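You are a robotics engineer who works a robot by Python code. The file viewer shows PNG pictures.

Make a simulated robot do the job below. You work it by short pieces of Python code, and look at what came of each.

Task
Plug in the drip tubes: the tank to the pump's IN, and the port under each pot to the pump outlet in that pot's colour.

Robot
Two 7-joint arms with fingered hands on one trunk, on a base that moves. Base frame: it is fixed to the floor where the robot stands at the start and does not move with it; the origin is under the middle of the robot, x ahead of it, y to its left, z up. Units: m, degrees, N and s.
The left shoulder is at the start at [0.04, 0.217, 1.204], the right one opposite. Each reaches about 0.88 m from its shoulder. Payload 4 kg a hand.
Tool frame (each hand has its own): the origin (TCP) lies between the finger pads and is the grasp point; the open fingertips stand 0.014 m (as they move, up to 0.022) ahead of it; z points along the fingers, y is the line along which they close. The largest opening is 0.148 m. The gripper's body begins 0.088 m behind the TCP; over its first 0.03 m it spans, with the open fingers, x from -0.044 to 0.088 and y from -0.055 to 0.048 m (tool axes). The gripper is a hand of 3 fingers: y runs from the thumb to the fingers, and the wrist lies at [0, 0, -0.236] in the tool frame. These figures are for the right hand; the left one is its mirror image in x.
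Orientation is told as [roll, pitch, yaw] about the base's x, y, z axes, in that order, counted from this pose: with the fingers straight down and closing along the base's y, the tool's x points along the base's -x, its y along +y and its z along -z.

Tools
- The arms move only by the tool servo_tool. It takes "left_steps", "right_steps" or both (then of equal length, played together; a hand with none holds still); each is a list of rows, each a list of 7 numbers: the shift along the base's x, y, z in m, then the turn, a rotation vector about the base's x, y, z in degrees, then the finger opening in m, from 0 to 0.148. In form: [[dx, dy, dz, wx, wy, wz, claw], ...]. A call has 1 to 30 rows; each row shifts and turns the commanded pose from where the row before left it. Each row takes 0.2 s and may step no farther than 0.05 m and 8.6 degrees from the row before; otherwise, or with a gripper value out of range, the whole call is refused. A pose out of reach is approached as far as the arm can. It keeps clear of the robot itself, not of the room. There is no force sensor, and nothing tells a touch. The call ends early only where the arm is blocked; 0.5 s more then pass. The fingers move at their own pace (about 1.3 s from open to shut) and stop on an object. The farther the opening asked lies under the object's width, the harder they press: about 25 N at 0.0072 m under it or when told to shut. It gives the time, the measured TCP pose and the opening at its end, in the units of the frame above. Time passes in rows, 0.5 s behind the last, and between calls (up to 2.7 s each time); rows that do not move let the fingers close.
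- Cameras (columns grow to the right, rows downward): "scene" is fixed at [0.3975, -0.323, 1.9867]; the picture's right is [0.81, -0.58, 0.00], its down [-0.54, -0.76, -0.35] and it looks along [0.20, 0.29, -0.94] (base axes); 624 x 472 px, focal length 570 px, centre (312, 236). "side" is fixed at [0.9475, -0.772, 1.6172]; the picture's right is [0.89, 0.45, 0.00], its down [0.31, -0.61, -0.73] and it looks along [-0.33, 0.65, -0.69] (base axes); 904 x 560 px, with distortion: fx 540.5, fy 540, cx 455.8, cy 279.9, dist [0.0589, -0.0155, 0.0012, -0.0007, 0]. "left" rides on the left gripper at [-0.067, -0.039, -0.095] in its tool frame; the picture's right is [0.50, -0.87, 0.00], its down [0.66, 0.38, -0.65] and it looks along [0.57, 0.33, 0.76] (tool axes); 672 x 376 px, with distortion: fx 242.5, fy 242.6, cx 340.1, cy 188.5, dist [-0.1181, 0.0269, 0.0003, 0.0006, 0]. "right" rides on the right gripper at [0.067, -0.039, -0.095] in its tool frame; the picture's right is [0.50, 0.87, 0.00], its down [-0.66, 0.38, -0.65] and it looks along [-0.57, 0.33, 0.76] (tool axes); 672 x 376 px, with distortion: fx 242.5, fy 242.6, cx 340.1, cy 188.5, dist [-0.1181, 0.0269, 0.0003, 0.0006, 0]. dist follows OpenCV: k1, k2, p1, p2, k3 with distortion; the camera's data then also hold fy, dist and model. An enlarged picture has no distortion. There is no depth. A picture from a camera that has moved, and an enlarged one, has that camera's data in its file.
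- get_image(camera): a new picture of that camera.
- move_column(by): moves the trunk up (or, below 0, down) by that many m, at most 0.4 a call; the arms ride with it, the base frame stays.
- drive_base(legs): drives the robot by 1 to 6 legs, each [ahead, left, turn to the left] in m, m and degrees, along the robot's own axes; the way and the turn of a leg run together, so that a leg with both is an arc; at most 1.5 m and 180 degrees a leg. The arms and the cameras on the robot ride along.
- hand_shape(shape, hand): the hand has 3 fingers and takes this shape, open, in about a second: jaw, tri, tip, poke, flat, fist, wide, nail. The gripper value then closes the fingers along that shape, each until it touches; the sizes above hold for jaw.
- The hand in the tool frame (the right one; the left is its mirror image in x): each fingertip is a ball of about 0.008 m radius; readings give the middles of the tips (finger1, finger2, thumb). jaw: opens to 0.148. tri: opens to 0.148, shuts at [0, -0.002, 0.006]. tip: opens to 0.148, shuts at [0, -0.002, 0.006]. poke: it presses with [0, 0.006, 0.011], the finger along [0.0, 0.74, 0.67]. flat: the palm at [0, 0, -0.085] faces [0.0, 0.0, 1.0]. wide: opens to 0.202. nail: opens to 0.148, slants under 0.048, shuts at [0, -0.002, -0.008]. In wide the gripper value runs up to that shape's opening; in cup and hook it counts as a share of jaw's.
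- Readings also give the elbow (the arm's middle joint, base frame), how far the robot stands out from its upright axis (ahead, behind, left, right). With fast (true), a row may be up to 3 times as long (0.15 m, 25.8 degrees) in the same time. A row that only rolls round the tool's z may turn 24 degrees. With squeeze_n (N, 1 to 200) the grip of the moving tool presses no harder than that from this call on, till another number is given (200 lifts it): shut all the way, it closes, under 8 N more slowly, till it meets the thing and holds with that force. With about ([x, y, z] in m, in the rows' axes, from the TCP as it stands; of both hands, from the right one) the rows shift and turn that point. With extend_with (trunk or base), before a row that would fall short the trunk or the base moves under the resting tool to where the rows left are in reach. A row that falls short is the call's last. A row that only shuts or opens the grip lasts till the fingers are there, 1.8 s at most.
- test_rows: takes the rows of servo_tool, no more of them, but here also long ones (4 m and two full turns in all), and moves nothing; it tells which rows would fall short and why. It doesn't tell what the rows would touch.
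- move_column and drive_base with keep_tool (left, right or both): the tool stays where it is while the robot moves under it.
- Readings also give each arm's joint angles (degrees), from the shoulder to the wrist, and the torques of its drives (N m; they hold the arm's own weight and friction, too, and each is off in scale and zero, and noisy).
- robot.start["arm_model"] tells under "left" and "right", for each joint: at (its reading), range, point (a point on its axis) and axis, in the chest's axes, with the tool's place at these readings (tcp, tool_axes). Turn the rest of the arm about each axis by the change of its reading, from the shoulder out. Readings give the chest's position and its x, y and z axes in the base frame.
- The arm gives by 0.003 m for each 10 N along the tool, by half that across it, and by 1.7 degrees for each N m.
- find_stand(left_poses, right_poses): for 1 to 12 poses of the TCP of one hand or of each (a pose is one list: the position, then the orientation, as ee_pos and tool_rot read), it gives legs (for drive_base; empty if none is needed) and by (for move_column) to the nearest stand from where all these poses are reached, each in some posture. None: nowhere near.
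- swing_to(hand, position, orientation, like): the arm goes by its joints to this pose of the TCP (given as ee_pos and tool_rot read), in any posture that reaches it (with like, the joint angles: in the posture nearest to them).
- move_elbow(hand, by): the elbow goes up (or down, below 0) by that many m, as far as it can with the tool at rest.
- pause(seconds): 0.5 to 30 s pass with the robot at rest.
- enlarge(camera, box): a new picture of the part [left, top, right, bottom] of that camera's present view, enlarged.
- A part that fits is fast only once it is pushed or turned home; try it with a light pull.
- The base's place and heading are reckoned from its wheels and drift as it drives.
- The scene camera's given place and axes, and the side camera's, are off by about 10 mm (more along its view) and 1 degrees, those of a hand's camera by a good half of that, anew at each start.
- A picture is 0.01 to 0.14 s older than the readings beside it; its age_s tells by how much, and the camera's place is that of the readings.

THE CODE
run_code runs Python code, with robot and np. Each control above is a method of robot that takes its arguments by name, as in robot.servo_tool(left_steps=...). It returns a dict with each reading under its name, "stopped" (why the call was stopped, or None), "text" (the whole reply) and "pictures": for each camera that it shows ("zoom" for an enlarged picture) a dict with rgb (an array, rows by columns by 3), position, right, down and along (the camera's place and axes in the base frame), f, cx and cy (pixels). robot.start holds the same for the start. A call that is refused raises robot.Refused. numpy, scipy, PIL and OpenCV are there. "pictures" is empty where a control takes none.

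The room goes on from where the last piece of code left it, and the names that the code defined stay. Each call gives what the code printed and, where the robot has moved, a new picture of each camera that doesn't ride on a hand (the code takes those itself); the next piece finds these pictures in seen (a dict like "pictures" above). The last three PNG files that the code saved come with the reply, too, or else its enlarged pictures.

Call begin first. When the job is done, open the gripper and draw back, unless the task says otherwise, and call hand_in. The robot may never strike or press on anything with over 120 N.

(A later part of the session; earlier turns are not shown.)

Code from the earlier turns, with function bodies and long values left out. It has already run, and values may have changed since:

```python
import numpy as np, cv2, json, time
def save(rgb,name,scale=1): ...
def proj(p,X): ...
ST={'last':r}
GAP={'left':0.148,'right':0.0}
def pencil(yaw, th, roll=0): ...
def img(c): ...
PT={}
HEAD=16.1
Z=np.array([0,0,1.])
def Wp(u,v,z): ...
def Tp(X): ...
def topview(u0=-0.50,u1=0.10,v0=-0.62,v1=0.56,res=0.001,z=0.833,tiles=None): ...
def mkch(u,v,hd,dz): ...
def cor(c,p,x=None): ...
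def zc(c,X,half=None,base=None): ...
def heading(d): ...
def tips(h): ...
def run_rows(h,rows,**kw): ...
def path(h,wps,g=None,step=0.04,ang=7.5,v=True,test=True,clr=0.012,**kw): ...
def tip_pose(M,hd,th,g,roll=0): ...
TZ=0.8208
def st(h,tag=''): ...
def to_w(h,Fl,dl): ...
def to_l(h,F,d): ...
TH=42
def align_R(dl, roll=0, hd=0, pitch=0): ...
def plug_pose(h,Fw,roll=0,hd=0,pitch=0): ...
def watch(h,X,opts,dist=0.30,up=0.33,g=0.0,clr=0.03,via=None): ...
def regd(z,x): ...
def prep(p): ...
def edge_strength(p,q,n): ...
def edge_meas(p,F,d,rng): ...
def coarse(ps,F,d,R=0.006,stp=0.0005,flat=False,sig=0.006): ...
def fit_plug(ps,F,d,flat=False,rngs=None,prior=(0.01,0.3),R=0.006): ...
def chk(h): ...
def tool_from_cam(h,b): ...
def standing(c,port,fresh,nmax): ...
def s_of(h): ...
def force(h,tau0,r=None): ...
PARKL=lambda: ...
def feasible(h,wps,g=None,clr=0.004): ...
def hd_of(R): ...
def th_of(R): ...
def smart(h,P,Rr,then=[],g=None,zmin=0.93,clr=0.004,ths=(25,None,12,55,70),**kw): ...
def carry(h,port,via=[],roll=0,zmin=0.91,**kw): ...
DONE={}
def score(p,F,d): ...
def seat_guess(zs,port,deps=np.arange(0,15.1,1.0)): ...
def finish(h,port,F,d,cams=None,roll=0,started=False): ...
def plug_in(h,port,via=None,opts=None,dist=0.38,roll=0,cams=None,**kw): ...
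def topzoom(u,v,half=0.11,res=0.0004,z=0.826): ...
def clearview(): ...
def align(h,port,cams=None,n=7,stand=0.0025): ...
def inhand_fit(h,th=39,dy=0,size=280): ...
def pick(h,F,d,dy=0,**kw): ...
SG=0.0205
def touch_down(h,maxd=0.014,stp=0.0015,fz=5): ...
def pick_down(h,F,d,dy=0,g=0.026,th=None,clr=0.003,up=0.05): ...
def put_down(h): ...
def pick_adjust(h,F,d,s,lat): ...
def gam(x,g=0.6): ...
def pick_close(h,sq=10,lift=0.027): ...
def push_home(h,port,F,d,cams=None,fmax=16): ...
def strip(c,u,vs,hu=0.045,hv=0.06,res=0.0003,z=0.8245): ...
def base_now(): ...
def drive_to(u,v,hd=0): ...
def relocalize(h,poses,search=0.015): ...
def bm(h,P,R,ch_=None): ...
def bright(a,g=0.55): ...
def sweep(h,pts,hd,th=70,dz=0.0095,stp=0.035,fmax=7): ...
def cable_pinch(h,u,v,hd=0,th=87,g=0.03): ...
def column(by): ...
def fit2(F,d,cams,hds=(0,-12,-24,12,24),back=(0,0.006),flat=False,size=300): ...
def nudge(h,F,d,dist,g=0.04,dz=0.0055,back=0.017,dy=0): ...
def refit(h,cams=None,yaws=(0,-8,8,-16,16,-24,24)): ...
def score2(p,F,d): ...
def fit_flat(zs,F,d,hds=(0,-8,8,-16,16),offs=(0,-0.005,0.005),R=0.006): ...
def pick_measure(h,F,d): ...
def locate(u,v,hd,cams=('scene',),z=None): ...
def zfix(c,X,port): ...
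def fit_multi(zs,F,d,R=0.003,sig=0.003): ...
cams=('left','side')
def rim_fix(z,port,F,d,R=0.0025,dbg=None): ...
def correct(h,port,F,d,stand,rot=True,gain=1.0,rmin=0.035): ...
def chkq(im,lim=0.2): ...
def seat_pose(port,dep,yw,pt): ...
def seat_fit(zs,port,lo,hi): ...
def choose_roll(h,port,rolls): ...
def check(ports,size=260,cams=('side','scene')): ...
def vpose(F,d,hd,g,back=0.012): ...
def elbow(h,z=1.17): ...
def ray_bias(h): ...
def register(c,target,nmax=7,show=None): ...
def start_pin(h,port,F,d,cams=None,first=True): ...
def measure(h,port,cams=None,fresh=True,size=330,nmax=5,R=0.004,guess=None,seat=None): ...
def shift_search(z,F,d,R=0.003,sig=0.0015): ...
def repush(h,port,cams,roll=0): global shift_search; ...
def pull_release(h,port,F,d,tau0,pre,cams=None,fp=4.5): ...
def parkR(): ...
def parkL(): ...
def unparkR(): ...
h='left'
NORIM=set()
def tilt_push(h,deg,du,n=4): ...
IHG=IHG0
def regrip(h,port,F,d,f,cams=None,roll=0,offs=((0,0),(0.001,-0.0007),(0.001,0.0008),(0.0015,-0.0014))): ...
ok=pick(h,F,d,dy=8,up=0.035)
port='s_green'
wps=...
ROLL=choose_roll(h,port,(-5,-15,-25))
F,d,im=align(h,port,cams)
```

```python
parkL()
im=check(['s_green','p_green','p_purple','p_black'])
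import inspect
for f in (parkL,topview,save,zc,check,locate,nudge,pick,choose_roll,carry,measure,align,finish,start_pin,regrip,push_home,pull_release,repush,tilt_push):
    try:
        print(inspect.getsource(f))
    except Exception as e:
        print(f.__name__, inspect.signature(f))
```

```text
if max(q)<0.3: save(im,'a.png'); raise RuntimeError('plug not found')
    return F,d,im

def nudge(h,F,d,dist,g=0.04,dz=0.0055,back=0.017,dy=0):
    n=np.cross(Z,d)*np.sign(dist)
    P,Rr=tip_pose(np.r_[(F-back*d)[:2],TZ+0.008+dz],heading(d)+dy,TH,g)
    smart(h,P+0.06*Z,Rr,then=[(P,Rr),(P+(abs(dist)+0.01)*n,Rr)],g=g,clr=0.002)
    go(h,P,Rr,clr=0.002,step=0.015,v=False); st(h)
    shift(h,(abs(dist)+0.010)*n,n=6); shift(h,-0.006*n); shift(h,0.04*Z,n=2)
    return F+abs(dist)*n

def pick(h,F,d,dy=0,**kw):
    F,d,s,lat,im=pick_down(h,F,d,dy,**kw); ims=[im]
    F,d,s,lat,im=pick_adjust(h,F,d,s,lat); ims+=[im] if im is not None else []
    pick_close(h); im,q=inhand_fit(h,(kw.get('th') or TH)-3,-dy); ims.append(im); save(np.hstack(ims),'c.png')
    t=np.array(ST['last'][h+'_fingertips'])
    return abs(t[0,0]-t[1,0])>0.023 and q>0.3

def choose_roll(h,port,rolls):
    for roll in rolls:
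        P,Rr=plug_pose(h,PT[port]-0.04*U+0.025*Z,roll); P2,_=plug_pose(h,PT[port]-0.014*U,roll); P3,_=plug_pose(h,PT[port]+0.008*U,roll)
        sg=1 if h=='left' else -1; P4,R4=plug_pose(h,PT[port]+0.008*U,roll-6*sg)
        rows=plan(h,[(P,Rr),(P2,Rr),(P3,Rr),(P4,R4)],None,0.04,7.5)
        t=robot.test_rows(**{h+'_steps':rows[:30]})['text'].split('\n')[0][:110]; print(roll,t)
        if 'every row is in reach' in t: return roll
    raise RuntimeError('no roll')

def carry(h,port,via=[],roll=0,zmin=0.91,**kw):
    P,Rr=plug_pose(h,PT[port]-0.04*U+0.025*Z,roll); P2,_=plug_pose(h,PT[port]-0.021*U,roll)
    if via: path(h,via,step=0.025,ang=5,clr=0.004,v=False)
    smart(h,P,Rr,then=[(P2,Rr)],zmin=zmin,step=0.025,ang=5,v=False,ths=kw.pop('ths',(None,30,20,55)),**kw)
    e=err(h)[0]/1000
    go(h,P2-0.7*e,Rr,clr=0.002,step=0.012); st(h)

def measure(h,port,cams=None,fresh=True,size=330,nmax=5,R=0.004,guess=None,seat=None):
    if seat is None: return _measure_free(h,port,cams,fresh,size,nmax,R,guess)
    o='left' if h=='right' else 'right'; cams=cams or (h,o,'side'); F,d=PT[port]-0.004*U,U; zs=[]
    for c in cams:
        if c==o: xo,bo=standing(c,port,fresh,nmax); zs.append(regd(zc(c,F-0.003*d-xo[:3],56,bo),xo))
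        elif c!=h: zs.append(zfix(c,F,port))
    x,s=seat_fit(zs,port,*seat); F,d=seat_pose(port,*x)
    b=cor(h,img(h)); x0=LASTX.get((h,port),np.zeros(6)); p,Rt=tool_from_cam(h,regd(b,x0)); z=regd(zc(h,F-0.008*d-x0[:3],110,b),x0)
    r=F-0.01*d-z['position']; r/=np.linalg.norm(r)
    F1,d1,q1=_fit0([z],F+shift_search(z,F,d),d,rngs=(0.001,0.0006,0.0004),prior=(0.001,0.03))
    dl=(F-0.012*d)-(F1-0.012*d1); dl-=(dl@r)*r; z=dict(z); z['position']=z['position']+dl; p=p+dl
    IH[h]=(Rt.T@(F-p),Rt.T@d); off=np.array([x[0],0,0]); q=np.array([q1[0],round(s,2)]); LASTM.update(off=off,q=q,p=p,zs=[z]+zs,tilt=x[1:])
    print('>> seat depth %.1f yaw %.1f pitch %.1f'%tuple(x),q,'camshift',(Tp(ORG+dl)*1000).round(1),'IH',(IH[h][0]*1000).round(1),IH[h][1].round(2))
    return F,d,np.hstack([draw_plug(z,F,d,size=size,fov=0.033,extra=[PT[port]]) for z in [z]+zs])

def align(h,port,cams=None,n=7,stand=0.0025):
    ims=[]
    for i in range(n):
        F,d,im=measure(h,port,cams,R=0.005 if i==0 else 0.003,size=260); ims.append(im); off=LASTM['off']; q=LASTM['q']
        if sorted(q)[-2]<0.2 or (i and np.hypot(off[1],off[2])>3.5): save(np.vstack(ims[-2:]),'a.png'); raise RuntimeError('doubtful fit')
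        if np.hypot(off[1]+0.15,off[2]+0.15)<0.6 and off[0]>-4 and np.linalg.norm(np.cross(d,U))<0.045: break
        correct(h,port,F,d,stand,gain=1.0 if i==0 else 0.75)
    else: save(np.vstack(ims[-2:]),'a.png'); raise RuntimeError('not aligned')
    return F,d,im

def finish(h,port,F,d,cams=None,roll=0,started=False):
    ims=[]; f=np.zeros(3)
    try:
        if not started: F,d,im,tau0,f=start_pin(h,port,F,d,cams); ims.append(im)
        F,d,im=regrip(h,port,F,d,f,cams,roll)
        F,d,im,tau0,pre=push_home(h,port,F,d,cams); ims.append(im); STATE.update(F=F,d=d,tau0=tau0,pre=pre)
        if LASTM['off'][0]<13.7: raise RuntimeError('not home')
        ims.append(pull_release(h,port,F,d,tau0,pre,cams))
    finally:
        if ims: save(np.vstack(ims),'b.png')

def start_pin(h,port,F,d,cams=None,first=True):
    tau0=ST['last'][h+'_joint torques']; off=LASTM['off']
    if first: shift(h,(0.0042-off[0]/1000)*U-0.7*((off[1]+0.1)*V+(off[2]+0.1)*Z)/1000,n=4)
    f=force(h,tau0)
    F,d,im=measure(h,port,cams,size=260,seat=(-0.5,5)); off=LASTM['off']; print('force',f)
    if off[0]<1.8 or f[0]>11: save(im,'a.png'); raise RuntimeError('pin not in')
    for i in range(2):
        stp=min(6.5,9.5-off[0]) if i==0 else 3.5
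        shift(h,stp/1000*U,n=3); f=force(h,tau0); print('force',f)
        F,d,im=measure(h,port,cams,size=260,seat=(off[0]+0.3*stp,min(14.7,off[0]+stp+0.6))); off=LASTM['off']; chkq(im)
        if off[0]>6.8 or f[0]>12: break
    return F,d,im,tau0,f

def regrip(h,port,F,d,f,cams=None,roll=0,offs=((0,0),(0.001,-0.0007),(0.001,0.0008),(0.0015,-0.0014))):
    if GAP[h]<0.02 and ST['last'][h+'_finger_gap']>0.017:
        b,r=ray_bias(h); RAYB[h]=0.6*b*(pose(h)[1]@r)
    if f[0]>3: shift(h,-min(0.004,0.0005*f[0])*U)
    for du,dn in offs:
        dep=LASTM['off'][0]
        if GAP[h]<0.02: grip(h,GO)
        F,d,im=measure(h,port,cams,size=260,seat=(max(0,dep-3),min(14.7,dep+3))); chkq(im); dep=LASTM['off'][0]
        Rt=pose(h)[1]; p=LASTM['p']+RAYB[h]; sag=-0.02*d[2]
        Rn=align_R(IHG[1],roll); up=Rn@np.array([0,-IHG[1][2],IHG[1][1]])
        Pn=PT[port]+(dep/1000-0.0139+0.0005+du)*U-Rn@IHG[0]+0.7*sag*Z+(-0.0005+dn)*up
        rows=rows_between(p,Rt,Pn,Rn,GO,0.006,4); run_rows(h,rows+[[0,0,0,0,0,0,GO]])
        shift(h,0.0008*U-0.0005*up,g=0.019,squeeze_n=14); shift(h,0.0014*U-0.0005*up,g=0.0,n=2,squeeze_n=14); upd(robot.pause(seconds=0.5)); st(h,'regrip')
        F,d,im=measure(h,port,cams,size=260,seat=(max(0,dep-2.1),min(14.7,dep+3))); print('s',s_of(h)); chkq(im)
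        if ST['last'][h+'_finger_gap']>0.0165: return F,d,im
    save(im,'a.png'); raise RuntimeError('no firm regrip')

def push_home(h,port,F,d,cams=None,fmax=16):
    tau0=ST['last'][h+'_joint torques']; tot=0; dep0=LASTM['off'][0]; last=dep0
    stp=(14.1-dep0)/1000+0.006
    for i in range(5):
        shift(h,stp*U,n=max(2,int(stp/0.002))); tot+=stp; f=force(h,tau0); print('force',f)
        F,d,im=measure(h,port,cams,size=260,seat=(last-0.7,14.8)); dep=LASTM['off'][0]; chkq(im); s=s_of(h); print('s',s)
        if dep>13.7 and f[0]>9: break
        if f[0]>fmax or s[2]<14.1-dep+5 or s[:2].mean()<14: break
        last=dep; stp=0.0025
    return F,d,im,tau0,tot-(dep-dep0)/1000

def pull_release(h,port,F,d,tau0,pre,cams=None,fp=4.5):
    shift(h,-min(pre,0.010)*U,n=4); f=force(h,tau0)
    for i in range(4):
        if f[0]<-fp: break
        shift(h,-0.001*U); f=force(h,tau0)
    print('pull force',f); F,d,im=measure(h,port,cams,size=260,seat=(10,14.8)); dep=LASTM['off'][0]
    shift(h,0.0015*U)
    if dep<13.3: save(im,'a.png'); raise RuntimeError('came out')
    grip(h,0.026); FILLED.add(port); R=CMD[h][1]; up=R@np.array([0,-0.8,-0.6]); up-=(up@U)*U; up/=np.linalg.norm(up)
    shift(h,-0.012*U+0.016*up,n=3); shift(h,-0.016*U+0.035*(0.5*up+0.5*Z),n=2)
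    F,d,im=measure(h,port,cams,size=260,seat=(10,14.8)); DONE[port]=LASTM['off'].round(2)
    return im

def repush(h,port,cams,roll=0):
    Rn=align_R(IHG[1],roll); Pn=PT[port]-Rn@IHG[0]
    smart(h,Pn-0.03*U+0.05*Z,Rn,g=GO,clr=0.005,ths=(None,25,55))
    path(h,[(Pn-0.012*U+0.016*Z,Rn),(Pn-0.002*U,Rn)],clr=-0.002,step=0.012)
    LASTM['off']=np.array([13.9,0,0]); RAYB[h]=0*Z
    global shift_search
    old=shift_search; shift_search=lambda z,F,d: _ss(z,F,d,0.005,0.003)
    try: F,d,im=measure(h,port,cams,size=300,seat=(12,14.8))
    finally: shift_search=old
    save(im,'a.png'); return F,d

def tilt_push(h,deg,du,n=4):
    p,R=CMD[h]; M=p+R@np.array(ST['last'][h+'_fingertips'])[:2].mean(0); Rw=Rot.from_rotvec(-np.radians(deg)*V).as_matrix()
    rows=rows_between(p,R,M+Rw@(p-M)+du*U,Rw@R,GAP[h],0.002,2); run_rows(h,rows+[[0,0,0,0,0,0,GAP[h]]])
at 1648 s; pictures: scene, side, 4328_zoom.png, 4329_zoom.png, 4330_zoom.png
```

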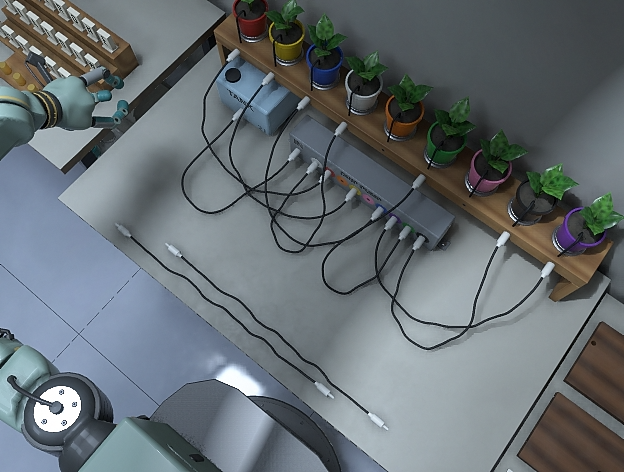

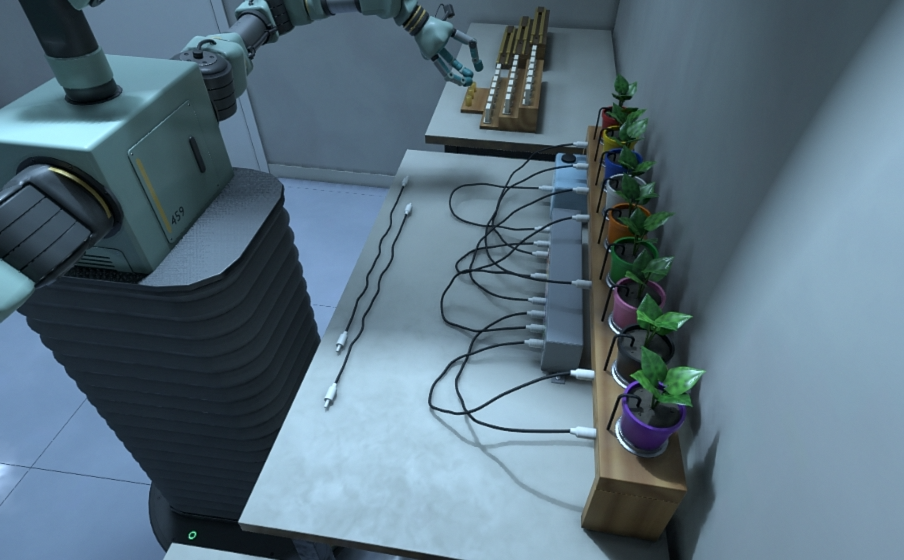

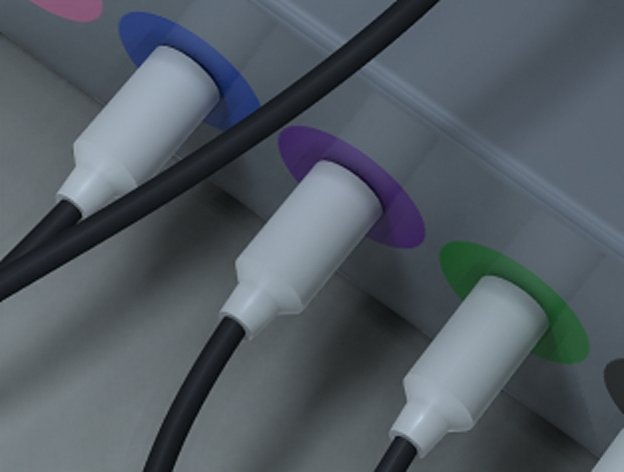

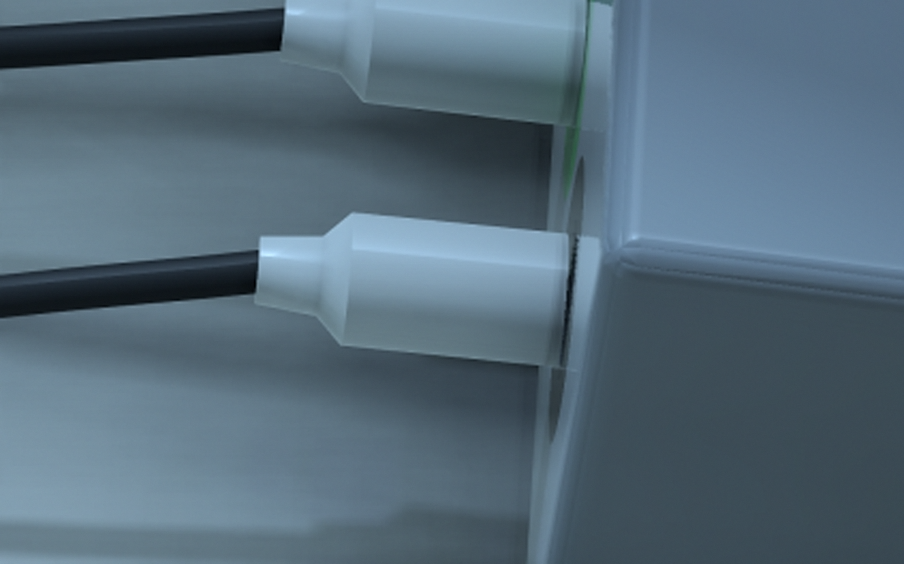

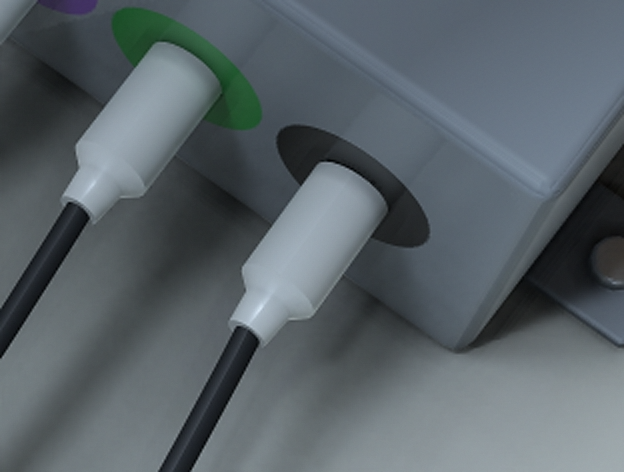

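```python
im=check(['s_green','p_green','p_purple','p_black','p_blue','p_yellow','p_red','p_white'])
save(im,'b.png')
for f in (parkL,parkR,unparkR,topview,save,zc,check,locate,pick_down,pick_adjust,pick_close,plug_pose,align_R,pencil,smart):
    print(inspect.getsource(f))
t=topview(-0.43,0.10,-0.45,0.48,res=0.0008)
print(type(t))
```

```text
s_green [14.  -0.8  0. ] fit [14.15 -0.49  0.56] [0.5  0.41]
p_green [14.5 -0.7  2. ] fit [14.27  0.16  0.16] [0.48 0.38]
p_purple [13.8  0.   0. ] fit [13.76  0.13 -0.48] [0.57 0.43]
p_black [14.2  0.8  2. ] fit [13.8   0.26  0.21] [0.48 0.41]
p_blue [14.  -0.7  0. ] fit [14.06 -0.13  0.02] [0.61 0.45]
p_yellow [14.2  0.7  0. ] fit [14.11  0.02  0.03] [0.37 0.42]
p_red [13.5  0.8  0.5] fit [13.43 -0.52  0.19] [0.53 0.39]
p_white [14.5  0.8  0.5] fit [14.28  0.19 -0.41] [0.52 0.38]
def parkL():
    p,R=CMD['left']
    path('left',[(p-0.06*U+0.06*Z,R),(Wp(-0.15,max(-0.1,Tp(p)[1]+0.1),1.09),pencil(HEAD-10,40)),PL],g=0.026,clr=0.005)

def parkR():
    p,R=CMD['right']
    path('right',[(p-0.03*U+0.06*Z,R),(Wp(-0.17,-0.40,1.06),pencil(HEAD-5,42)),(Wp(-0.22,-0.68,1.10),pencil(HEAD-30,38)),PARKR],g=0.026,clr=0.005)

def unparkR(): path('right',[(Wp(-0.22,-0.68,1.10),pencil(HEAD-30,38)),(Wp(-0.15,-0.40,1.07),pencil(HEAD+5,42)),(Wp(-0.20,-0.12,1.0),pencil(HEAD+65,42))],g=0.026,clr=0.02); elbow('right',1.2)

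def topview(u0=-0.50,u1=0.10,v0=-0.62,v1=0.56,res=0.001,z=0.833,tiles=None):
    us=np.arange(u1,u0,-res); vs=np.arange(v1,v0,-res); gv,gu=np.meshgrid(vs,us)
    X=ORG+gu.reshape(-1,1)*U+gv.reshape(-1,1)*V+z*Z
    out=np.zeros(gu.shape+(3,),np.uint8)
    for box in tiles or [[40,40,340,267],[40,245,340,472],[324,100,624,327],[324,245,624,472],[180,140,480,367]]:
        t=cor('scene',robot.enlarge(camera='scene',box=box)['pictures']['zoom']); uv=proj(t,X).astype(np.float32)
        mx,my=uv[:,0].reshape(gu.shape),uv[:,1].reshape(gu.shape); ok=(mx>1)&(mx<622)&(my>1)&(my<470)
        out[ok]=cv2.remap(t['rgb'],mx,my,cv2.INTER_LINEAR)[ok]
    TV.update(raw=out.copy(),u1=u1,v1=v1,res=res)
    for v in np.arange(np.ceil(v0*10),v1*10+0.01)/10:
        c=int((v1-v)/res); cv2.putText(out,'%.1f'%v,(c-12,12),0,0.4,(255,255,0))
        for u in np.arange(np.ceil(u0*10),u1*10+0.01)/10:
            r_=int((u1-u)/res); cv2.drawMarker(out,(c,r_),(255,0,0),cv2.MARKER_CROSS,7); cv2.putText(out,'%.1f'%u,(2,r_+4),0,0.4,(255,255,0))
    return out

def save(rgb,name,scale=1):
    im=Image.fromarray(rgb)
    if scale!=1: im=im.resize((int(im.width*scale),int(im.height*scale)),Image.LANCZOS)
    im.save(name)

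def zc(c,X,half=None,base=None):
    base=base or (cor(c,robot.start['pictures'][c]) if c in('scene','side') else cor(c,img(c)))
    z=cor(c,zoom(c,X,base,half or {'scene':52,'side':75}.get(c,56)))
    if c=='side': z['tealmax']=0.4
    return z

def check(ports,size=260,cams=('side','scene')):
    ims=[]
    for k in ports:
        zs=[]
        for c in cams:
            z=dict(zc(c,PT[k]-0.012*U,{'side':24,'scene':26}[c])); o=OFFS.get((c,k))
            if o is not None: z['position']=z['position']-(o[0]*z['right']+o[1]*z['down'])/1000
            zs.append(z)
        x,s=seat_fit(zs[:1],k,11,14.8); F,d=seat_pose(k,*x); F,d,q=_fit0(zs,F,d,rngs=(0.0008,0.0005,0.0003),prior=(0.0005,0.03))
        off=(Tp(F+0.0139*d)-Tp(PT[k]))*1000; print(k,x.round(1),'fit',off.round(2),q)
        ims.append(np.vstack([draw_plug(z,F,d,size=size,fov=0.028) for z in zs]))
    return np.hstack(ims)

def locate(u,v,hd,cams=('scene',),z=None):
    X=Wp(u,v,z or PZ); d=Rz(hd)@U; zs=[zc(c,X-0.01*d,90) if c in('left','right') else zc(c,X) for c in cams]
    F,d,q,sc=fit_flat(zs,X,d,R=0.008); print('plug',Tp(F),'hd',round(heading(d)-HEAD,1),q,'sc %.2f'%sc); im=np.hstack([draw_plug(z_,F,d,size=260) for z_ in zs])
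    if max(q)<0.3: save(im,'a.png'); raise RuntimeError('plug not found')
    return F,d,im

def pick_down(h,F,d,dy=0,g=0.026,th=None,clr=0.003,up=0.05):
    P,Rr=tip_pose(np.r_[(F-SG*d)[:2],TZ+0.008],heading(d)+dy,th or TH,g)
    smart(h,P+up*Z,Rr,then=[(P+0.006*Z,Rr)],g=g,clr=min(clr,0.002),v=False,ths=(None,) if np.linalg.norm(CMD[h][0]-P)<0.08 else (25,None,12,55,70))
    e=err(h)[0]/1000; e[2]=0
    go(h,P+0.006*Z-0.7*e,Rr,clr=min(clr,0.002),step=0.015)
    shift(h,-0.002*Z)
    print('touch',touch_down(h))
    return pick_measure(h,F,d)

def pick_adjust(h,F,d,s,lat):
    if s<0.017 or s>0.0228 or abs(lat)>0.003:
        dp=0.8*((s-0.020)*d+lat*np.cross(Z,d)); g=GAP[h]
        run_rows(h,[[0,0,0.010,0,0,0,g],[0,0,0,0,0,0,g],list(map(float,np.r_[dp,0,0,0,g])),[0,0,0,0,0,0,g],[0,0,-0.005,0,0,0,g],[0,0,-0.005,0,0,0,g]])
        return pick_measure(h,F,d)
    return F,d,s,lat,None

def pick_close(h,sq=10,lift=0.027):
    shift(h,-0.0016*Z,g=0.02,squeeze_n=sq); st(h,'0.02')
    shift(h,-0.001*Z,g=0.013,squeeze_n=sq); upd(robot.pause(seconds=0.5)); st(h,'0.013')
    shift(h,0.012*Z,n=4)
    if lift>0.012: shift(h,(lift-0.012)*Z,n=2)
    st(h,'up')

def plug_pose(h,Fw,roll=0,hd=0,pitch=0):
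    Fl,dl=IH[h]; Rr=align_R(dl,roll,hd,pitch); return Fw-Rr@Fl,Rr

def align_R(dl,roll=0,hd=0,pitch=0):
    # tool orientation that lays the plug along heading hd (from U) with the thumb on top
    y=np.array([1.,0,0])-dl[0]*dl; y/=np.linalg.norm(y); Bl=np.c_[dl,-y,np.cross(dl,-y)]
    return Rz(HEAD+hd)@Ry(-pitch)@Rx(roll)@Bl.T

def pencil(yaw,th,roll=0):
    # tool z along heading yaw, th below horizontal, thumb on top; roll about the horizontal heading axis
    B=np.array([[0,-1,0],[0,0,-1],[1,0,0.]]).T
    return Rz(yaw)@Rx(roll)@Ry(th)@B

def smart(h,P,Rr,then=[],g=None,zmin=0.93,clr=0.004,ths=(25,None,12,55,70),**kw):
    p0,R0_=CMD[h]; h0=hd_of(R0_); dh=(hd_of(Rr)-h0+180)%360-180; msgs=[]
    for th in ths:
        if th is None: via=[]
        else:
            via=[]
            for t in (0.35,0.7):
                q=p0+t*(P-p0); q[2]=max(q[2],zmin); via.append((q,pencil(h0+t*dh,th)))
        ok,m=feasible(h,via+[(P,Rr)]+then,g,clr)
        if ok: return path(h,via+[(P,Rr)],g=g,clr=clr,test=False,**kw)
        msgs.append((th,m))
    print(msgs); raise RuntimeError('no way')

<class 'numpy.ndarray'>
at 1648 s; pictures: none, as the robot has not moved
```

```python
print(DONE)
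save(im,'b.png')
save(topview(-0.43,0.10,-0.45,0.48,res=0.0008,z=0.86),'a.png')
z=zc('side',Wp(-0.08,0.03,0.88),110); save(z['rgb'],'c.png')
```

```text
{'p_yellow': array([14.03, -0.2 ,  0.26]), 'p_red': array([14.  , -0.3 ,  0.07]), 'p_IN': array([14.  , -0.19,  0.36]), 'p_white': array([14.25,  0.22, -0.04]), 'tank': array([13.97, -0.16,  0.13]), 's_red': array([13.7,  0. ,  0. ]), 's_yellow': array([13.35,  0.  ,  0.  ]), 's_blue': array([14.,  0.,  0.]), 's_white': array([13.85,  0.  ,  0.  ]), 's_purple': array([13.8,  0. ,  0. ]), 'p_purple': array([14.35,  0.  ,  0.  ]), 's_black': array([14.,  0.,  0.]), 'p_black': array([14.5,  0. ,  0. ]), 'p_green': array([14.5,  0. ,  0. ]), 's_green': array([13.85,  0.  ,  0.  ])}
at 1648 s; pictures: a.png, c.png
```

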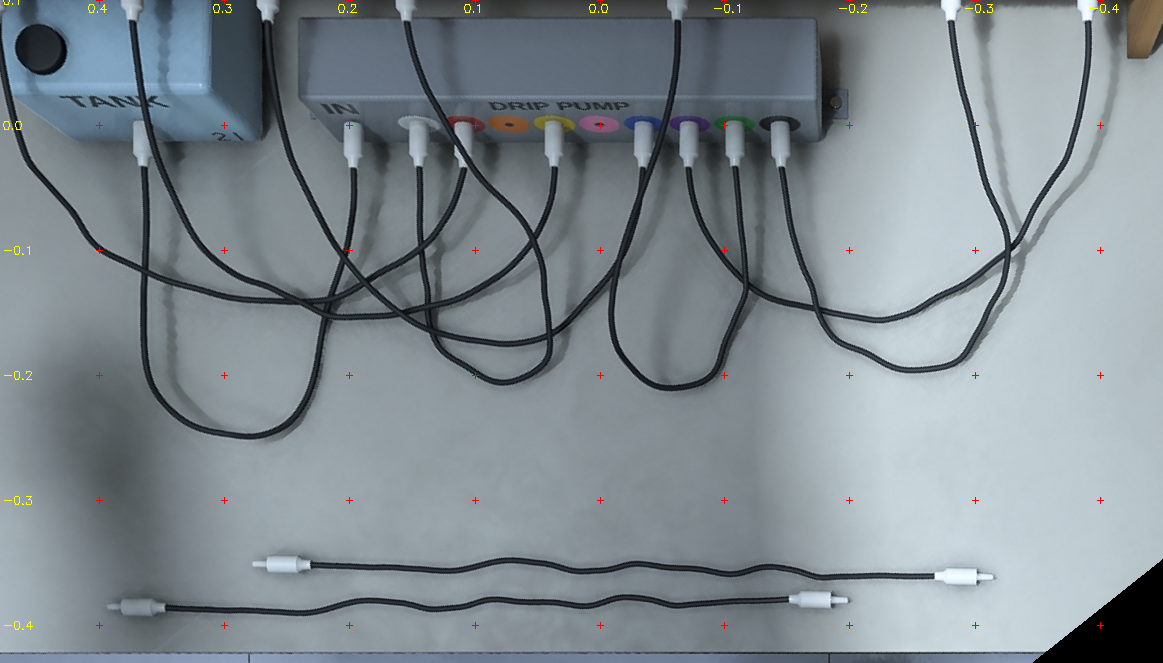

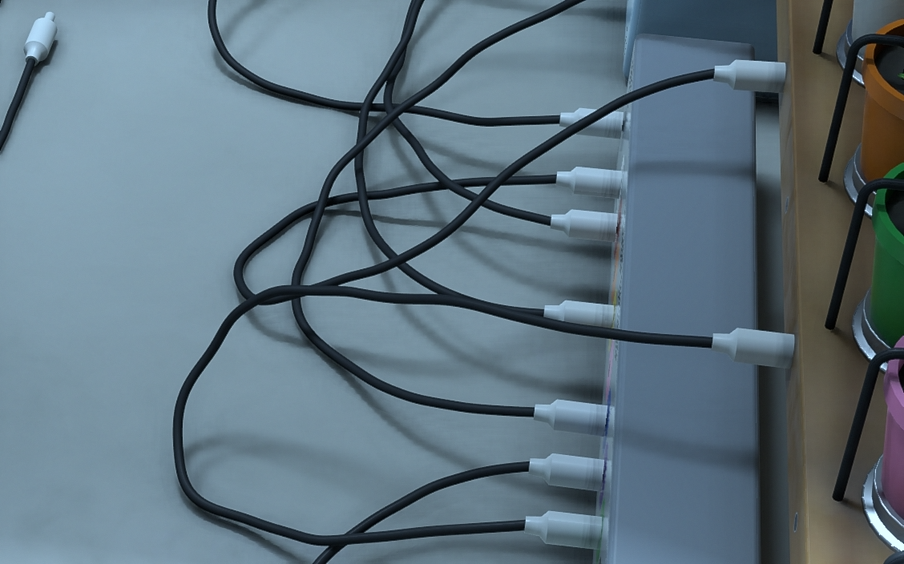

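```python
zside=z
sc=cor('scene',robot.start['pictures']['scene']); C=sc['position']
def strand(tv,sd,u1=0.10,v1=0.48,res=0.0008,z0=0.86,zs=None):
    zs=zs or zside; sd=np.array(sd,float); out=[]
    S=np.vstack([np.linspace(a,b,40) for a,b in zip(sd[:-1],sd[1:])]); 
    for i,(c,r) in enumerate(tv):
        X=Wp(u1-r*res,v1-c*res,z0); zz=np.arange(0.822,0.97,0.001); Q=C+(X-C)*((zz-C[2])/(X[2]-C[2]))[:,None]
        uv=proj(zs,Q); D=np.linalg.norm(uv[:,None]-S[None],axis=2)+ 25*np.abs(np.arange(len(S))/len(S)-i/(len(tv)-1))[None]
        k,j=np.unravel_index(D.argmin(),D.shape); out.append(Tp(Q[k])); 
    return np.array(out)
SW=strand([(407,20),(420,75),(440,125),(470,165),(510,205),(535,245),(545,290),(550,345),(535,372),(500,382),(465,368),(437,340),(425,280),(420,170)],[(715,73),(640,92),(580,120),(520,165),(480,203),(440,240),(400,262),(330,285),(265,299),(238,272),(260,238),(320,205),(420,188),(555,180)])
SGn=strand([(678,20),(675,70),(660,140),(640,205),(620,260),(611,315),(622,360),(665,387),(715,372),(735,325),(746,280),(737,170)],[(712,342),(640,335),(560,322),(480,303),(440,297),(330,290),(275,293),(240,315),(200,365),(178,430),(190,490),(260,525),(340,540),(525,526)])
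SB=strand([(642,168),(636,220),(612,275),(565,325),(510,343),(450,335),(400,315),(350,265)],[(533,412),(450,403),(380,382),(320,345),(297,305),(305,250),(322,195),(360,145),(400,110)])
SY=strand([(554,168),(545,220),(515,268),(460,298),(400,315),(340,315)],[(545,313),(480,305),(420,280),(380,245),(362,200),(362,130),(385,75)])
for n,s in (('white',SW),('green',SGn),('blue',SB),('yellow',SY)): print(n); print(s.round(3))
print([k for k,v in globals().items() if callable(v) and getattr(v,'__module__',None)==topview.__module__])
```

```text
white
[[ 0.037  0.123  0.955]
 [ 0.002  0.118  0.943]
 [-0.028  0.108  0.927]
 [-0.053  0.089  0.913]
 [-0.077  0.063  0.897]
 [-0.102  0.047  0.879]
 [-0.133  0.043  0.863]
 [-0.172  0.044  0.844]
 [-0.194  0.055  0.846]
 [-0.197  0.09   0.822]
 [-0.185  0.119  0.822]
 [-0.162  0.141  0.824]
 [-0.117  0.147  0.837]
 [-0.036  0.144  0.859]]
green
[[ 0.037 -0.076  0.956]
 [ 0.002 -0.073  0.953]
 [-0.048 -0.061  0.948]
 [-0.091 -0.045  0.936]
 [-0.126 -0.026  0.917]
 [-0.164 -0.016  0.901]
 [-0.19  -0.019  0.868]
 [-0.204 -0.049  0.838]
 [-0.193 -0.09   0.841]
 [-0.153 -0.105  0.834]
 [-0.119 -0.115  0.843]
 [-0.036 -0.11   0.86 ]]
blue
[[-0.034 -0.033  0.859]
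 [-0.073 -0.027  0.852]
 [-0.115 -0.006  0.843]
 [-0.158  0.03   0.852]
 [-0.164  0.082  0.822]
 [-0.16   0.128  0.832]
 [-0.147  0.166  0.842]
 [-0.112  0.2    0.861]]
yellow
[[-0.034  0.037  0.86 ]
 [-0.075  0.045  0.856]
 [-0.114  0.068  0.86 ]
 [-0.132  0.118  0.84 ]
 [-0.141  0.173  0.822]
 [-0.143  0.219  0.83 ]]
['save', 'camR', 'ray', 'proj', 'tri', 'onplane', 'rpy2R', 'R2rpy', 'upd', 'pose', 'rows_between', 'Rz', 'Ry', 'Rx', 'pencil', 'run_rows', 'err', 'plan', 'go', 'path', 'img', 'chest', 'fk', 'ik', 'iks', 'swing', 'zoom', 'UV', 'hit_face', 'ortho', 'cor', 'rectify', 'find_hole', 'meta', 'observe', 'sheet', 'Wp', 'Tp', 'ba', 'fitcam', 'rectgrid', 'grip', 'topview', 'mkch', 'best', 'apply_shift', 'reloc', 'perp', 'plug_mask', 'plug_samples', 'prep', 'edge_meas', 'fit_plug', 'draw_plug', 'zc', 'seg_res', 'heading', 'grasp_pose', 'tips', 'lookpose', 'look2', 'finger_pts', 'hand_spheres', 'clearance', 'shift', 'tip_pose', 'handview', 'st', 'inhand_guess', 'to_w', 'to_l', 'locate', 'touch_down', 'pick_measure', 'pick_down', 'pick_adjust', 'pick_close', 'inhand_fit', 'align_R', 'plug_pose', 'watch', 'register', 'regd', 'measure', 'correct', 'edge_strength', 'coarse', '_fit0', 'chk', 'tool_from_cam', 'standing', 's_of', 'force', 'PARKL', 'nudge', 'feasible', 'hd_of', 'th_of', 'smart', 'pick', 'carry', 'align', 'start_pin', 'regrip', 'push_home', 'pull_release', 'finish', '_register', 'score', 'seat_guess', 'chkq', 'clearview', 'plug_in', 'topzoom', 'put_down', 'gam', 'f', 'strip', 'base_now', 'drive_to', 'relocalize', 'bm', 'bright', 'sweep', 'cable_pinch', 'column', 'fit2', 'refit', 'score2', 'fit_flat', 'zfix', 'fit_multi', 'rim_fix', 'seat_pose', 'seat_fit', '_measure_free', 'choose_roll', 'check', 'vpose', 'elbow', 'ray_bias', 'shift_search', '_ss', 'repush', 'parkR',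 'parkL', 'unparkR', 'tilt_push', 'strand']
at 1648 s; pictures: none, as the robot has not moved
```

```python
h='left'
F,d,im=locate(-0.351,0.263,90,cams=('scene','side')); save(im,'a.png')
for dz in (0,-0.05):
    ch=mkch(-0.686,-0.154,0,dz)
    for dy in (0,-10):
        P,Rr=tip_pose(np.r_[(F-SG*d)[:2],TZ+0.008],heading(d)+dy,TH,0.026); print(dz,dy,'pick',bm(h,P,Rr))
    for port in ('p_pink','p_orange','s_pink','s_orange'):
        for roll in (0,-10,-25):
            Rn=align_R(IHG[1],roll); Pn=PT[port]-Rn@IHG[0]; print(dz,port,roll,bm('left',Pn,Rn),bm('right',Pn,align_R(IHG[1],-roll)))
```

```text
plug [-0.3473  0.2746  0.828 ] hd 89.2 [0.37 0.29] sc 0.65
0 0 pick (20, [82, 47, -126, 124, 109, -139, 50])
0 -10 pick (15, [82, 48, -129, 129, 101, -139, 46])
0 p_pink 0 (49, [67, 32, -92, 95, 35, -74, -75]) (8, [65, -15, -89, 52, 36, -81, -73])
0 p_pink -10 (49, [67, 36, -92, 95, 32, -64, -71]) (12, [64, -11, -88, 59, 33, -76, -67])
0 p_pink -25 (49, [67, 40, -94, 95, 24, -47, -61]) (18, [63, -5, -87, 65, 27, -65, -58])
0 p_orange 0 (48, [68, 41, -93, 96, 33, -65, -79]) None
0 p_orange -10 (48, [68, 44, -94, 96, 30, -53, -75]) None
0 p_orange -25 (51, [57, 47, -79, 93, 31, -39, -82]) (4, [63, -19, -86, 44, 24, -58, -61])
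0 s_pink 0 (27, [77, 4, -87, 68, 49, -80, -81]) (34, [77, 11, -88, 74, 50, -79, -82])
0 s_pink -10 (31, [77, 8, -87, 71, 48, -72, -77]) (37, [77, 14, -88, 77, 48, -71, -78])
0 s_pink -25 (36, [75, 13, -87, 75, 43, -59, -69]) (42, [76, 19, -88, 79, 43, -57, -70])
0 s_orange 0 (55, [79, 32, -91, 85, 50, -67, -89]) None
0 s_orange -10 (57, [75, 34, -84, 85, 49, -60, -91]) (1, [77, -22, -86, 30, 45, -61, -86])
0 s_orange -25 (60, [72, 38, -80, 84, 50, -46, -90]) (9, [75, -14, -84, 44, 41, -55, -74])
-0.05 0 pick (14, [93, 47, -131, 130, 115, -137, 50])
-0.05 -10 pick (9, [93, 48, -134, 135, 108, -139, 47])
-0.05 p_pink 0 (44, [72, 34, -90, 100, 43, -79, -75]) (9, [71, -14, -89, 59, 44, -87, -71])
-0.05 p_pink -10 (44, [71, 37, -91, 100, 40, -69, -72]) (14, [70, -9, -88, 65, 41, -82, -65])
-0.05 p_pink -25 (44, [71, 42, -92, 100, 33, -52, -65]) (19, [67, -4, -86, 71, 34, -72, -57])
-0.05 p_orange 0 (43, [73, 43, -92, 101, 41, -69, -81]) None
-0.05 p_orange -10 (44, [73, 46, -93, 100, 38, -58, -78]) None
-0.05 p_orange -25 (46, [74, 50, -96, 98, 32, -40, -70]) (6, [68, -17, -86, 53, 32, -66, -60])
-0.05 s_pink 0 (28, [83, 5, -87, 70, 56, -83, -81]) (35, [82, 12, -87, 76, 56, -83, -82])
-0.05 s_pink -10 (32, [81, 9, -85, 74, 54, -76, -78]) (38, [82, 15, -86, 79, 54, -75, -78])
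-0.05 s_pink -25 (37, [80, 14, -85, 78, 50, -64, -71]) (43, [80, 20, -86, 82, 50, -62, -72])
-0.05 s_orange 0 (55, [84, 32, -90, 87, 56, -71, -90]) None
-0.05 s_orange -10 (57, [80, 35, -83, 87, 56, -65, -92]) (3, [82, -20, -85, 36, 52, -67, -85])
-0.05 s_orange -25 (57, [77, 39, -80, 87, 57, -51, -91]) (10, [80, -13, -84, 48, 47, -61, -73])
at 1648 s; pictures: a.png
```

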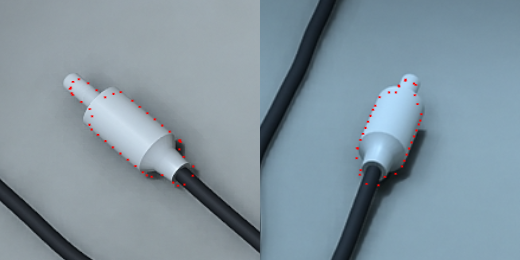

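```python
ch=mkch(-0.686,-0.154,0,0)
F,d,im=locate(-0.347,0.272,90,cams=('scene',))
w=[(Wp(-0.15,0.36,1.02),pencil(HEAD+45,42)),(Wp(-0.22,0.28,0.97),pencil(HEAD+88,42))]
P,Rr=tip_pose(np.r_[(F-SG*d)[:2],TZ+0.008],heading(d),TH,0.026)
print(feasible(h,w+[(P+0.05*Z,Rr),(P+0.006*Z,Rr)],0.026,0.002))
path(h,w,g=0.026,clr=0.005)
ok=pick(h,F,d); print(ok)
```

```text
plug [-0.3472  0.2772  0.828 ] hd 88.8 [0.49] sc 0.76
(True, 'every row is in reach')
left at [-0.2206  0.2793  0.9732] err [-0.4 -0.9  3.2] [0.4 0.2 0.3] q [ 100   48 -117  110  122 -144   25]
left at [-0.3488  0.2594  0.8484] err [-3.6 -0.6  1.8] [0.2 0.4 0. ] q [  86   46 -130  126  108 -136   49]
touch [(0.834, 0.7), (0.8315, 1.7), (0.8307, -0.3), (0.8276, 0.2), (0.828, -2.3), (0.8293, -6.0)]
s 22.8 lat -2.7 dyaw -0.2 q [0.63] sc 0.66 tipz [0.8292 0.8294]
0.02 gap 0.0185 [[-15.7, 7.4, 6.1], [14.0, 6.9, 5.1], [-0.3, -18.1, 5.9]] z [0.8279 0.8288 0.847 ] err [-1.2 -2.1  3.4]
0.013 gap 0.016 [[-13.1, 2.2, 3.4], [12.0, 5.1, 3.3], [0.0, -10.2, 2.7]] z [0.8318 0.8295 0.8414] err [-2.4 -1.6  2.6]
up gap 0.0161 [[-12.6, 3.9, 3.1], [12.0, 5.1, 3.3], [0.0, -10.2, 2.7]] z [0.856  0.8549 0.8667] err [-1.6 -2.2  0.9]
inhand [-2.7 -9.2 17.8] yaw 0.9 th 35.4 [0.33] s [19.7 19.9 11.7]
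True
at 1665 s; pictures: scene, side, c.png
```

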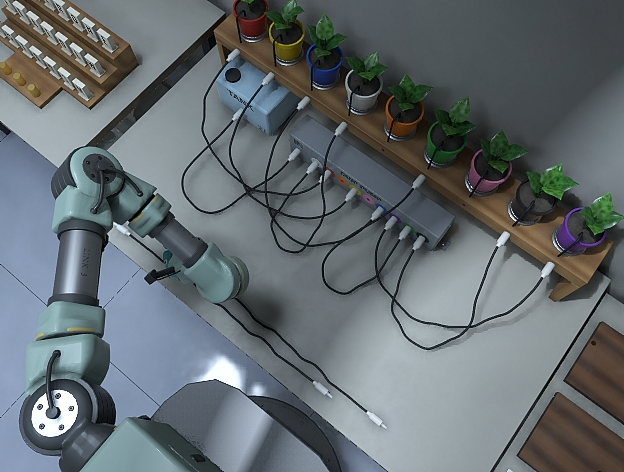

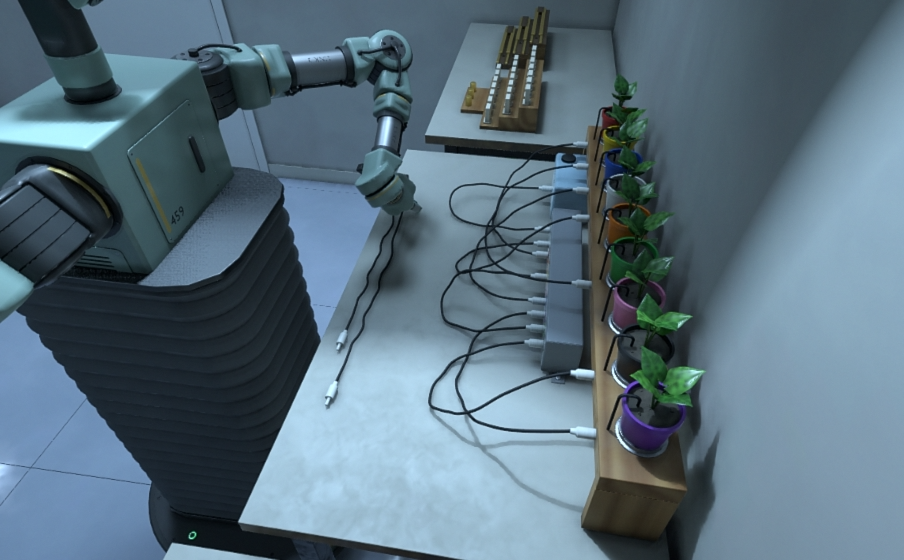

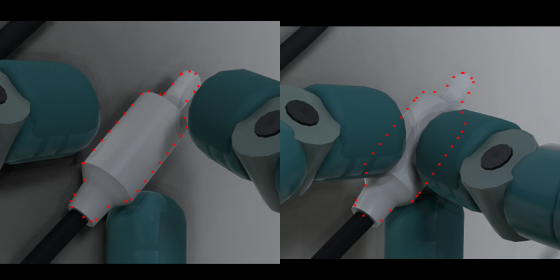

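```python
print(NORIM)
F,d=put_down(h)
def pick2(h,F,d,dy=0,**kw):
    F,d,s,lat,im=pick_down(h,F,d,dy,**kw); ims=[im]
    for it in range(2):
        if 0.0185<s<0.022 and abs(lat)<0.0015: break
        dp=0.85*((s-0.020)*d+lat*np.cross(Z,d)); g=GAP[h]
        run_rows(h,[[0,0,0.010,0,0,0,g],[0,0,0,0,0,0,g],list(map(float,np.r_[dp,0,0,0,g])),[0,0,0,0,0,0,g],[0,0,-0.005,0,0,0,g],[0,0,-0.005,0,0,0,g]])
        F,d,s,lat,im=pick_measure(h,F,d); ims.append(im)
    pick_close(h); im,q=inhand_fit(h,(kw.get('th') or TH)-3,-dy); ims.append(im); save(np.hstack(ims),'c.png')
    t=np.array(ST['last'][h+'_fingertips'])
    return abs(t[0,0]-t[1,0])>0.023 and q>0.3
F,d,im=locate(Tp(F)[0],Tp(F)[1],heading(d)-HEAD,cams=('left',))
print(pick2(h,F,d,up=0.02))
```

```text
set()
plug [-0.347   0.2803  0.828 ] hd 90.5 [0.48] sc 0.55
left at [-0.3482  0.2621  0.8473] err [-2.7 -1.9  0.7] [0.4 0.4 0.1] q [  85   47 -128  124  109 -137   49]
touch [(0.8314, 2.7), (0.8317, 0.1), (0.8294, 0.8), (0.8289, -0.8), (0.8275, -3.4), (0.8292, -6.5)]
s 19.3 lat -0.8 dyaw -1.0 q [0.58] sc 0.60 tipz [0.8288 0.8296]
0.02 gap 0.0201 [[-13.9, 5.4, 3.3], [14.2, 5.1, 4.3], [-0.1, -14.7, 4.0]] z [0.8289 0.8284 0.8435] err [-1.8  0.9  1.1]
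0.013 gap 0.0175 [[-13.3, 3.7, 3.6], [12.8, 4.2, 4.0], [-0.2, -11.0, 3.0]] z [0.8304 0.8297 0.8418] err [-1.3 -1.2  2.5]
up gap 0.0179 [[-13.2, 5.3, 4.5], [12.8, 4.2, 4.0], [-0.2, -10.1, 2.6]] z [0.8547 0.8557 0.8674] err [-1.9 -0.5  1.6]
inhand [-1.4 -8.2 16.9] yaw 2.4 th 36.7 [0.31] s [18.5 17.2 10.3]
True
at 1678 s; pictures: scene, side, c.png
```

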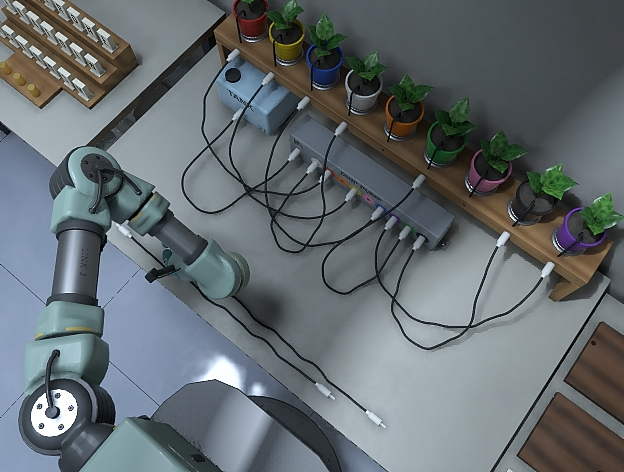

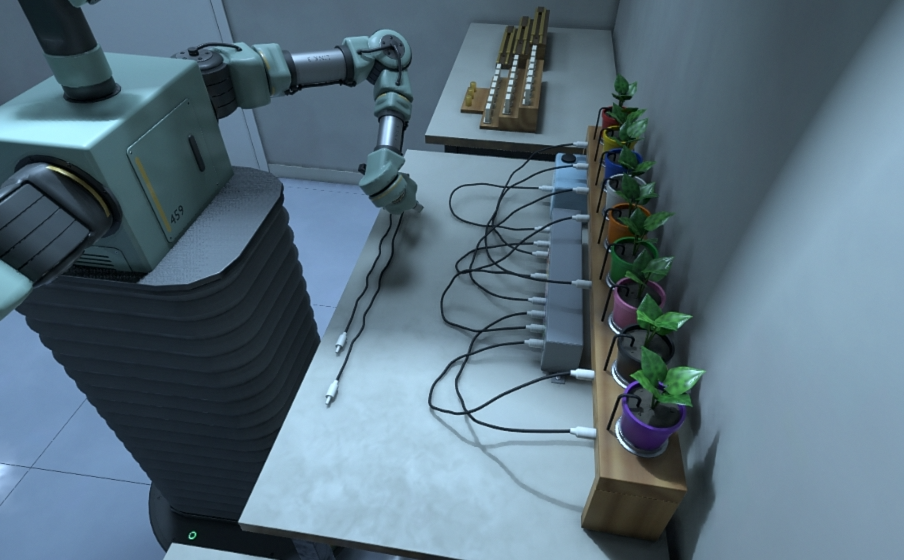

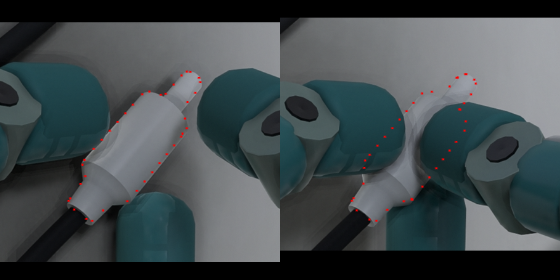

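```python
port='p_pink'; ROLL=0
def pp(u,v,z,hd=0,roll=0,pitch=0): return plug_pose(h,Wp(u,v,z),roll,hd,pitch)
w=[pp(-0.33,0.275,0.90,88),pp(-0.24,0.23,0.94,70),pp(-0.15,0.14,0.955,40),pp(-0.075,0.05,0.95,10)]
print(feasible(h,w+[pp(-0.045,0.02,0.905,0),pp(-0.021,0,0.861,0)],None,0.002))
path(h,w,step=0.025,ang=5,clr=0.004); st(h)
z=zc('side',Wp(-0.10,0.0,0.89),120); save(z['rgb'],'a.png')
```

```text
(True, 'every row is in reach')
left at [-0.094   0.0445  0.954 ] err [-1.2 -0.5  0.5] [ 0.1 -0.2 -0.1] q [  84   38 -104  119   56 -104  -44]
 gap 0.0167 [[-13.2, 5.3, 4.5], [11.5, 5.6, 3.9], [-0.2, -10.1, 2.6]] z [0.9471 0.9472 0.9606] err [-1.2 -0.5  0.5]
at 1683 s; pictures: scene, side, a.png
```

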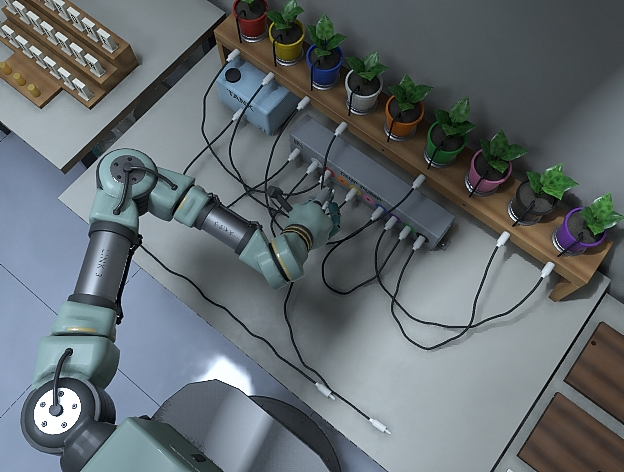

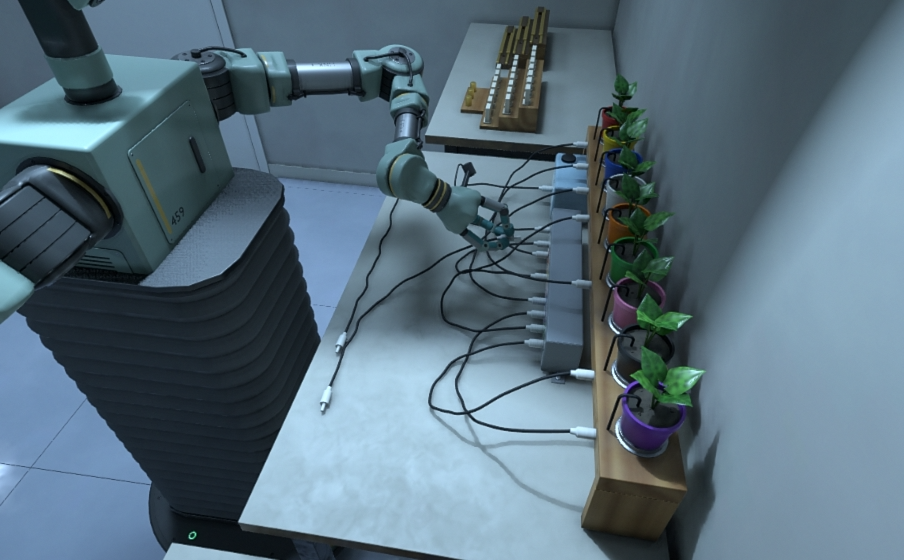

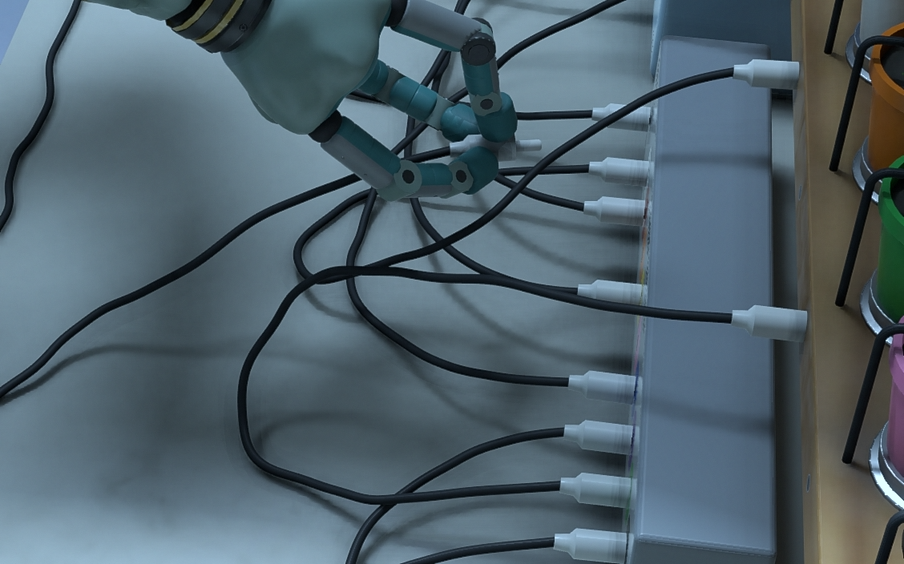

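```python
path(h,[pp(-0.055,0.024,0.92,2),pp(-0.045,0.016,0.90),pp(-0.038,0.0,0.886)],step=0.012,ang=4,clr=0.004); st(h)
z=zc('side',Wp(-0.08,0.0,0.88),90); save(z['rgb'],'a.png'); save(img(h)['rgb'],'b.png')
```

```text
left at [-0.0576 -0.0029  0.8912] err [-1.  -1.   1.7] [-0.  -0.3  0.2] q [  78   33 -106  107   41  -85  -56]
 gap 0.0133 [[-14.5, 8.5, 7.2], [14.5, 8.3, 6.2], [0.2, -13.8, 5.3]] z [0.8801 0.8809 0.8991] err [-1.  -1.   1.7]
at 1688 s; pictures: scene, side, a.png, b.png
```

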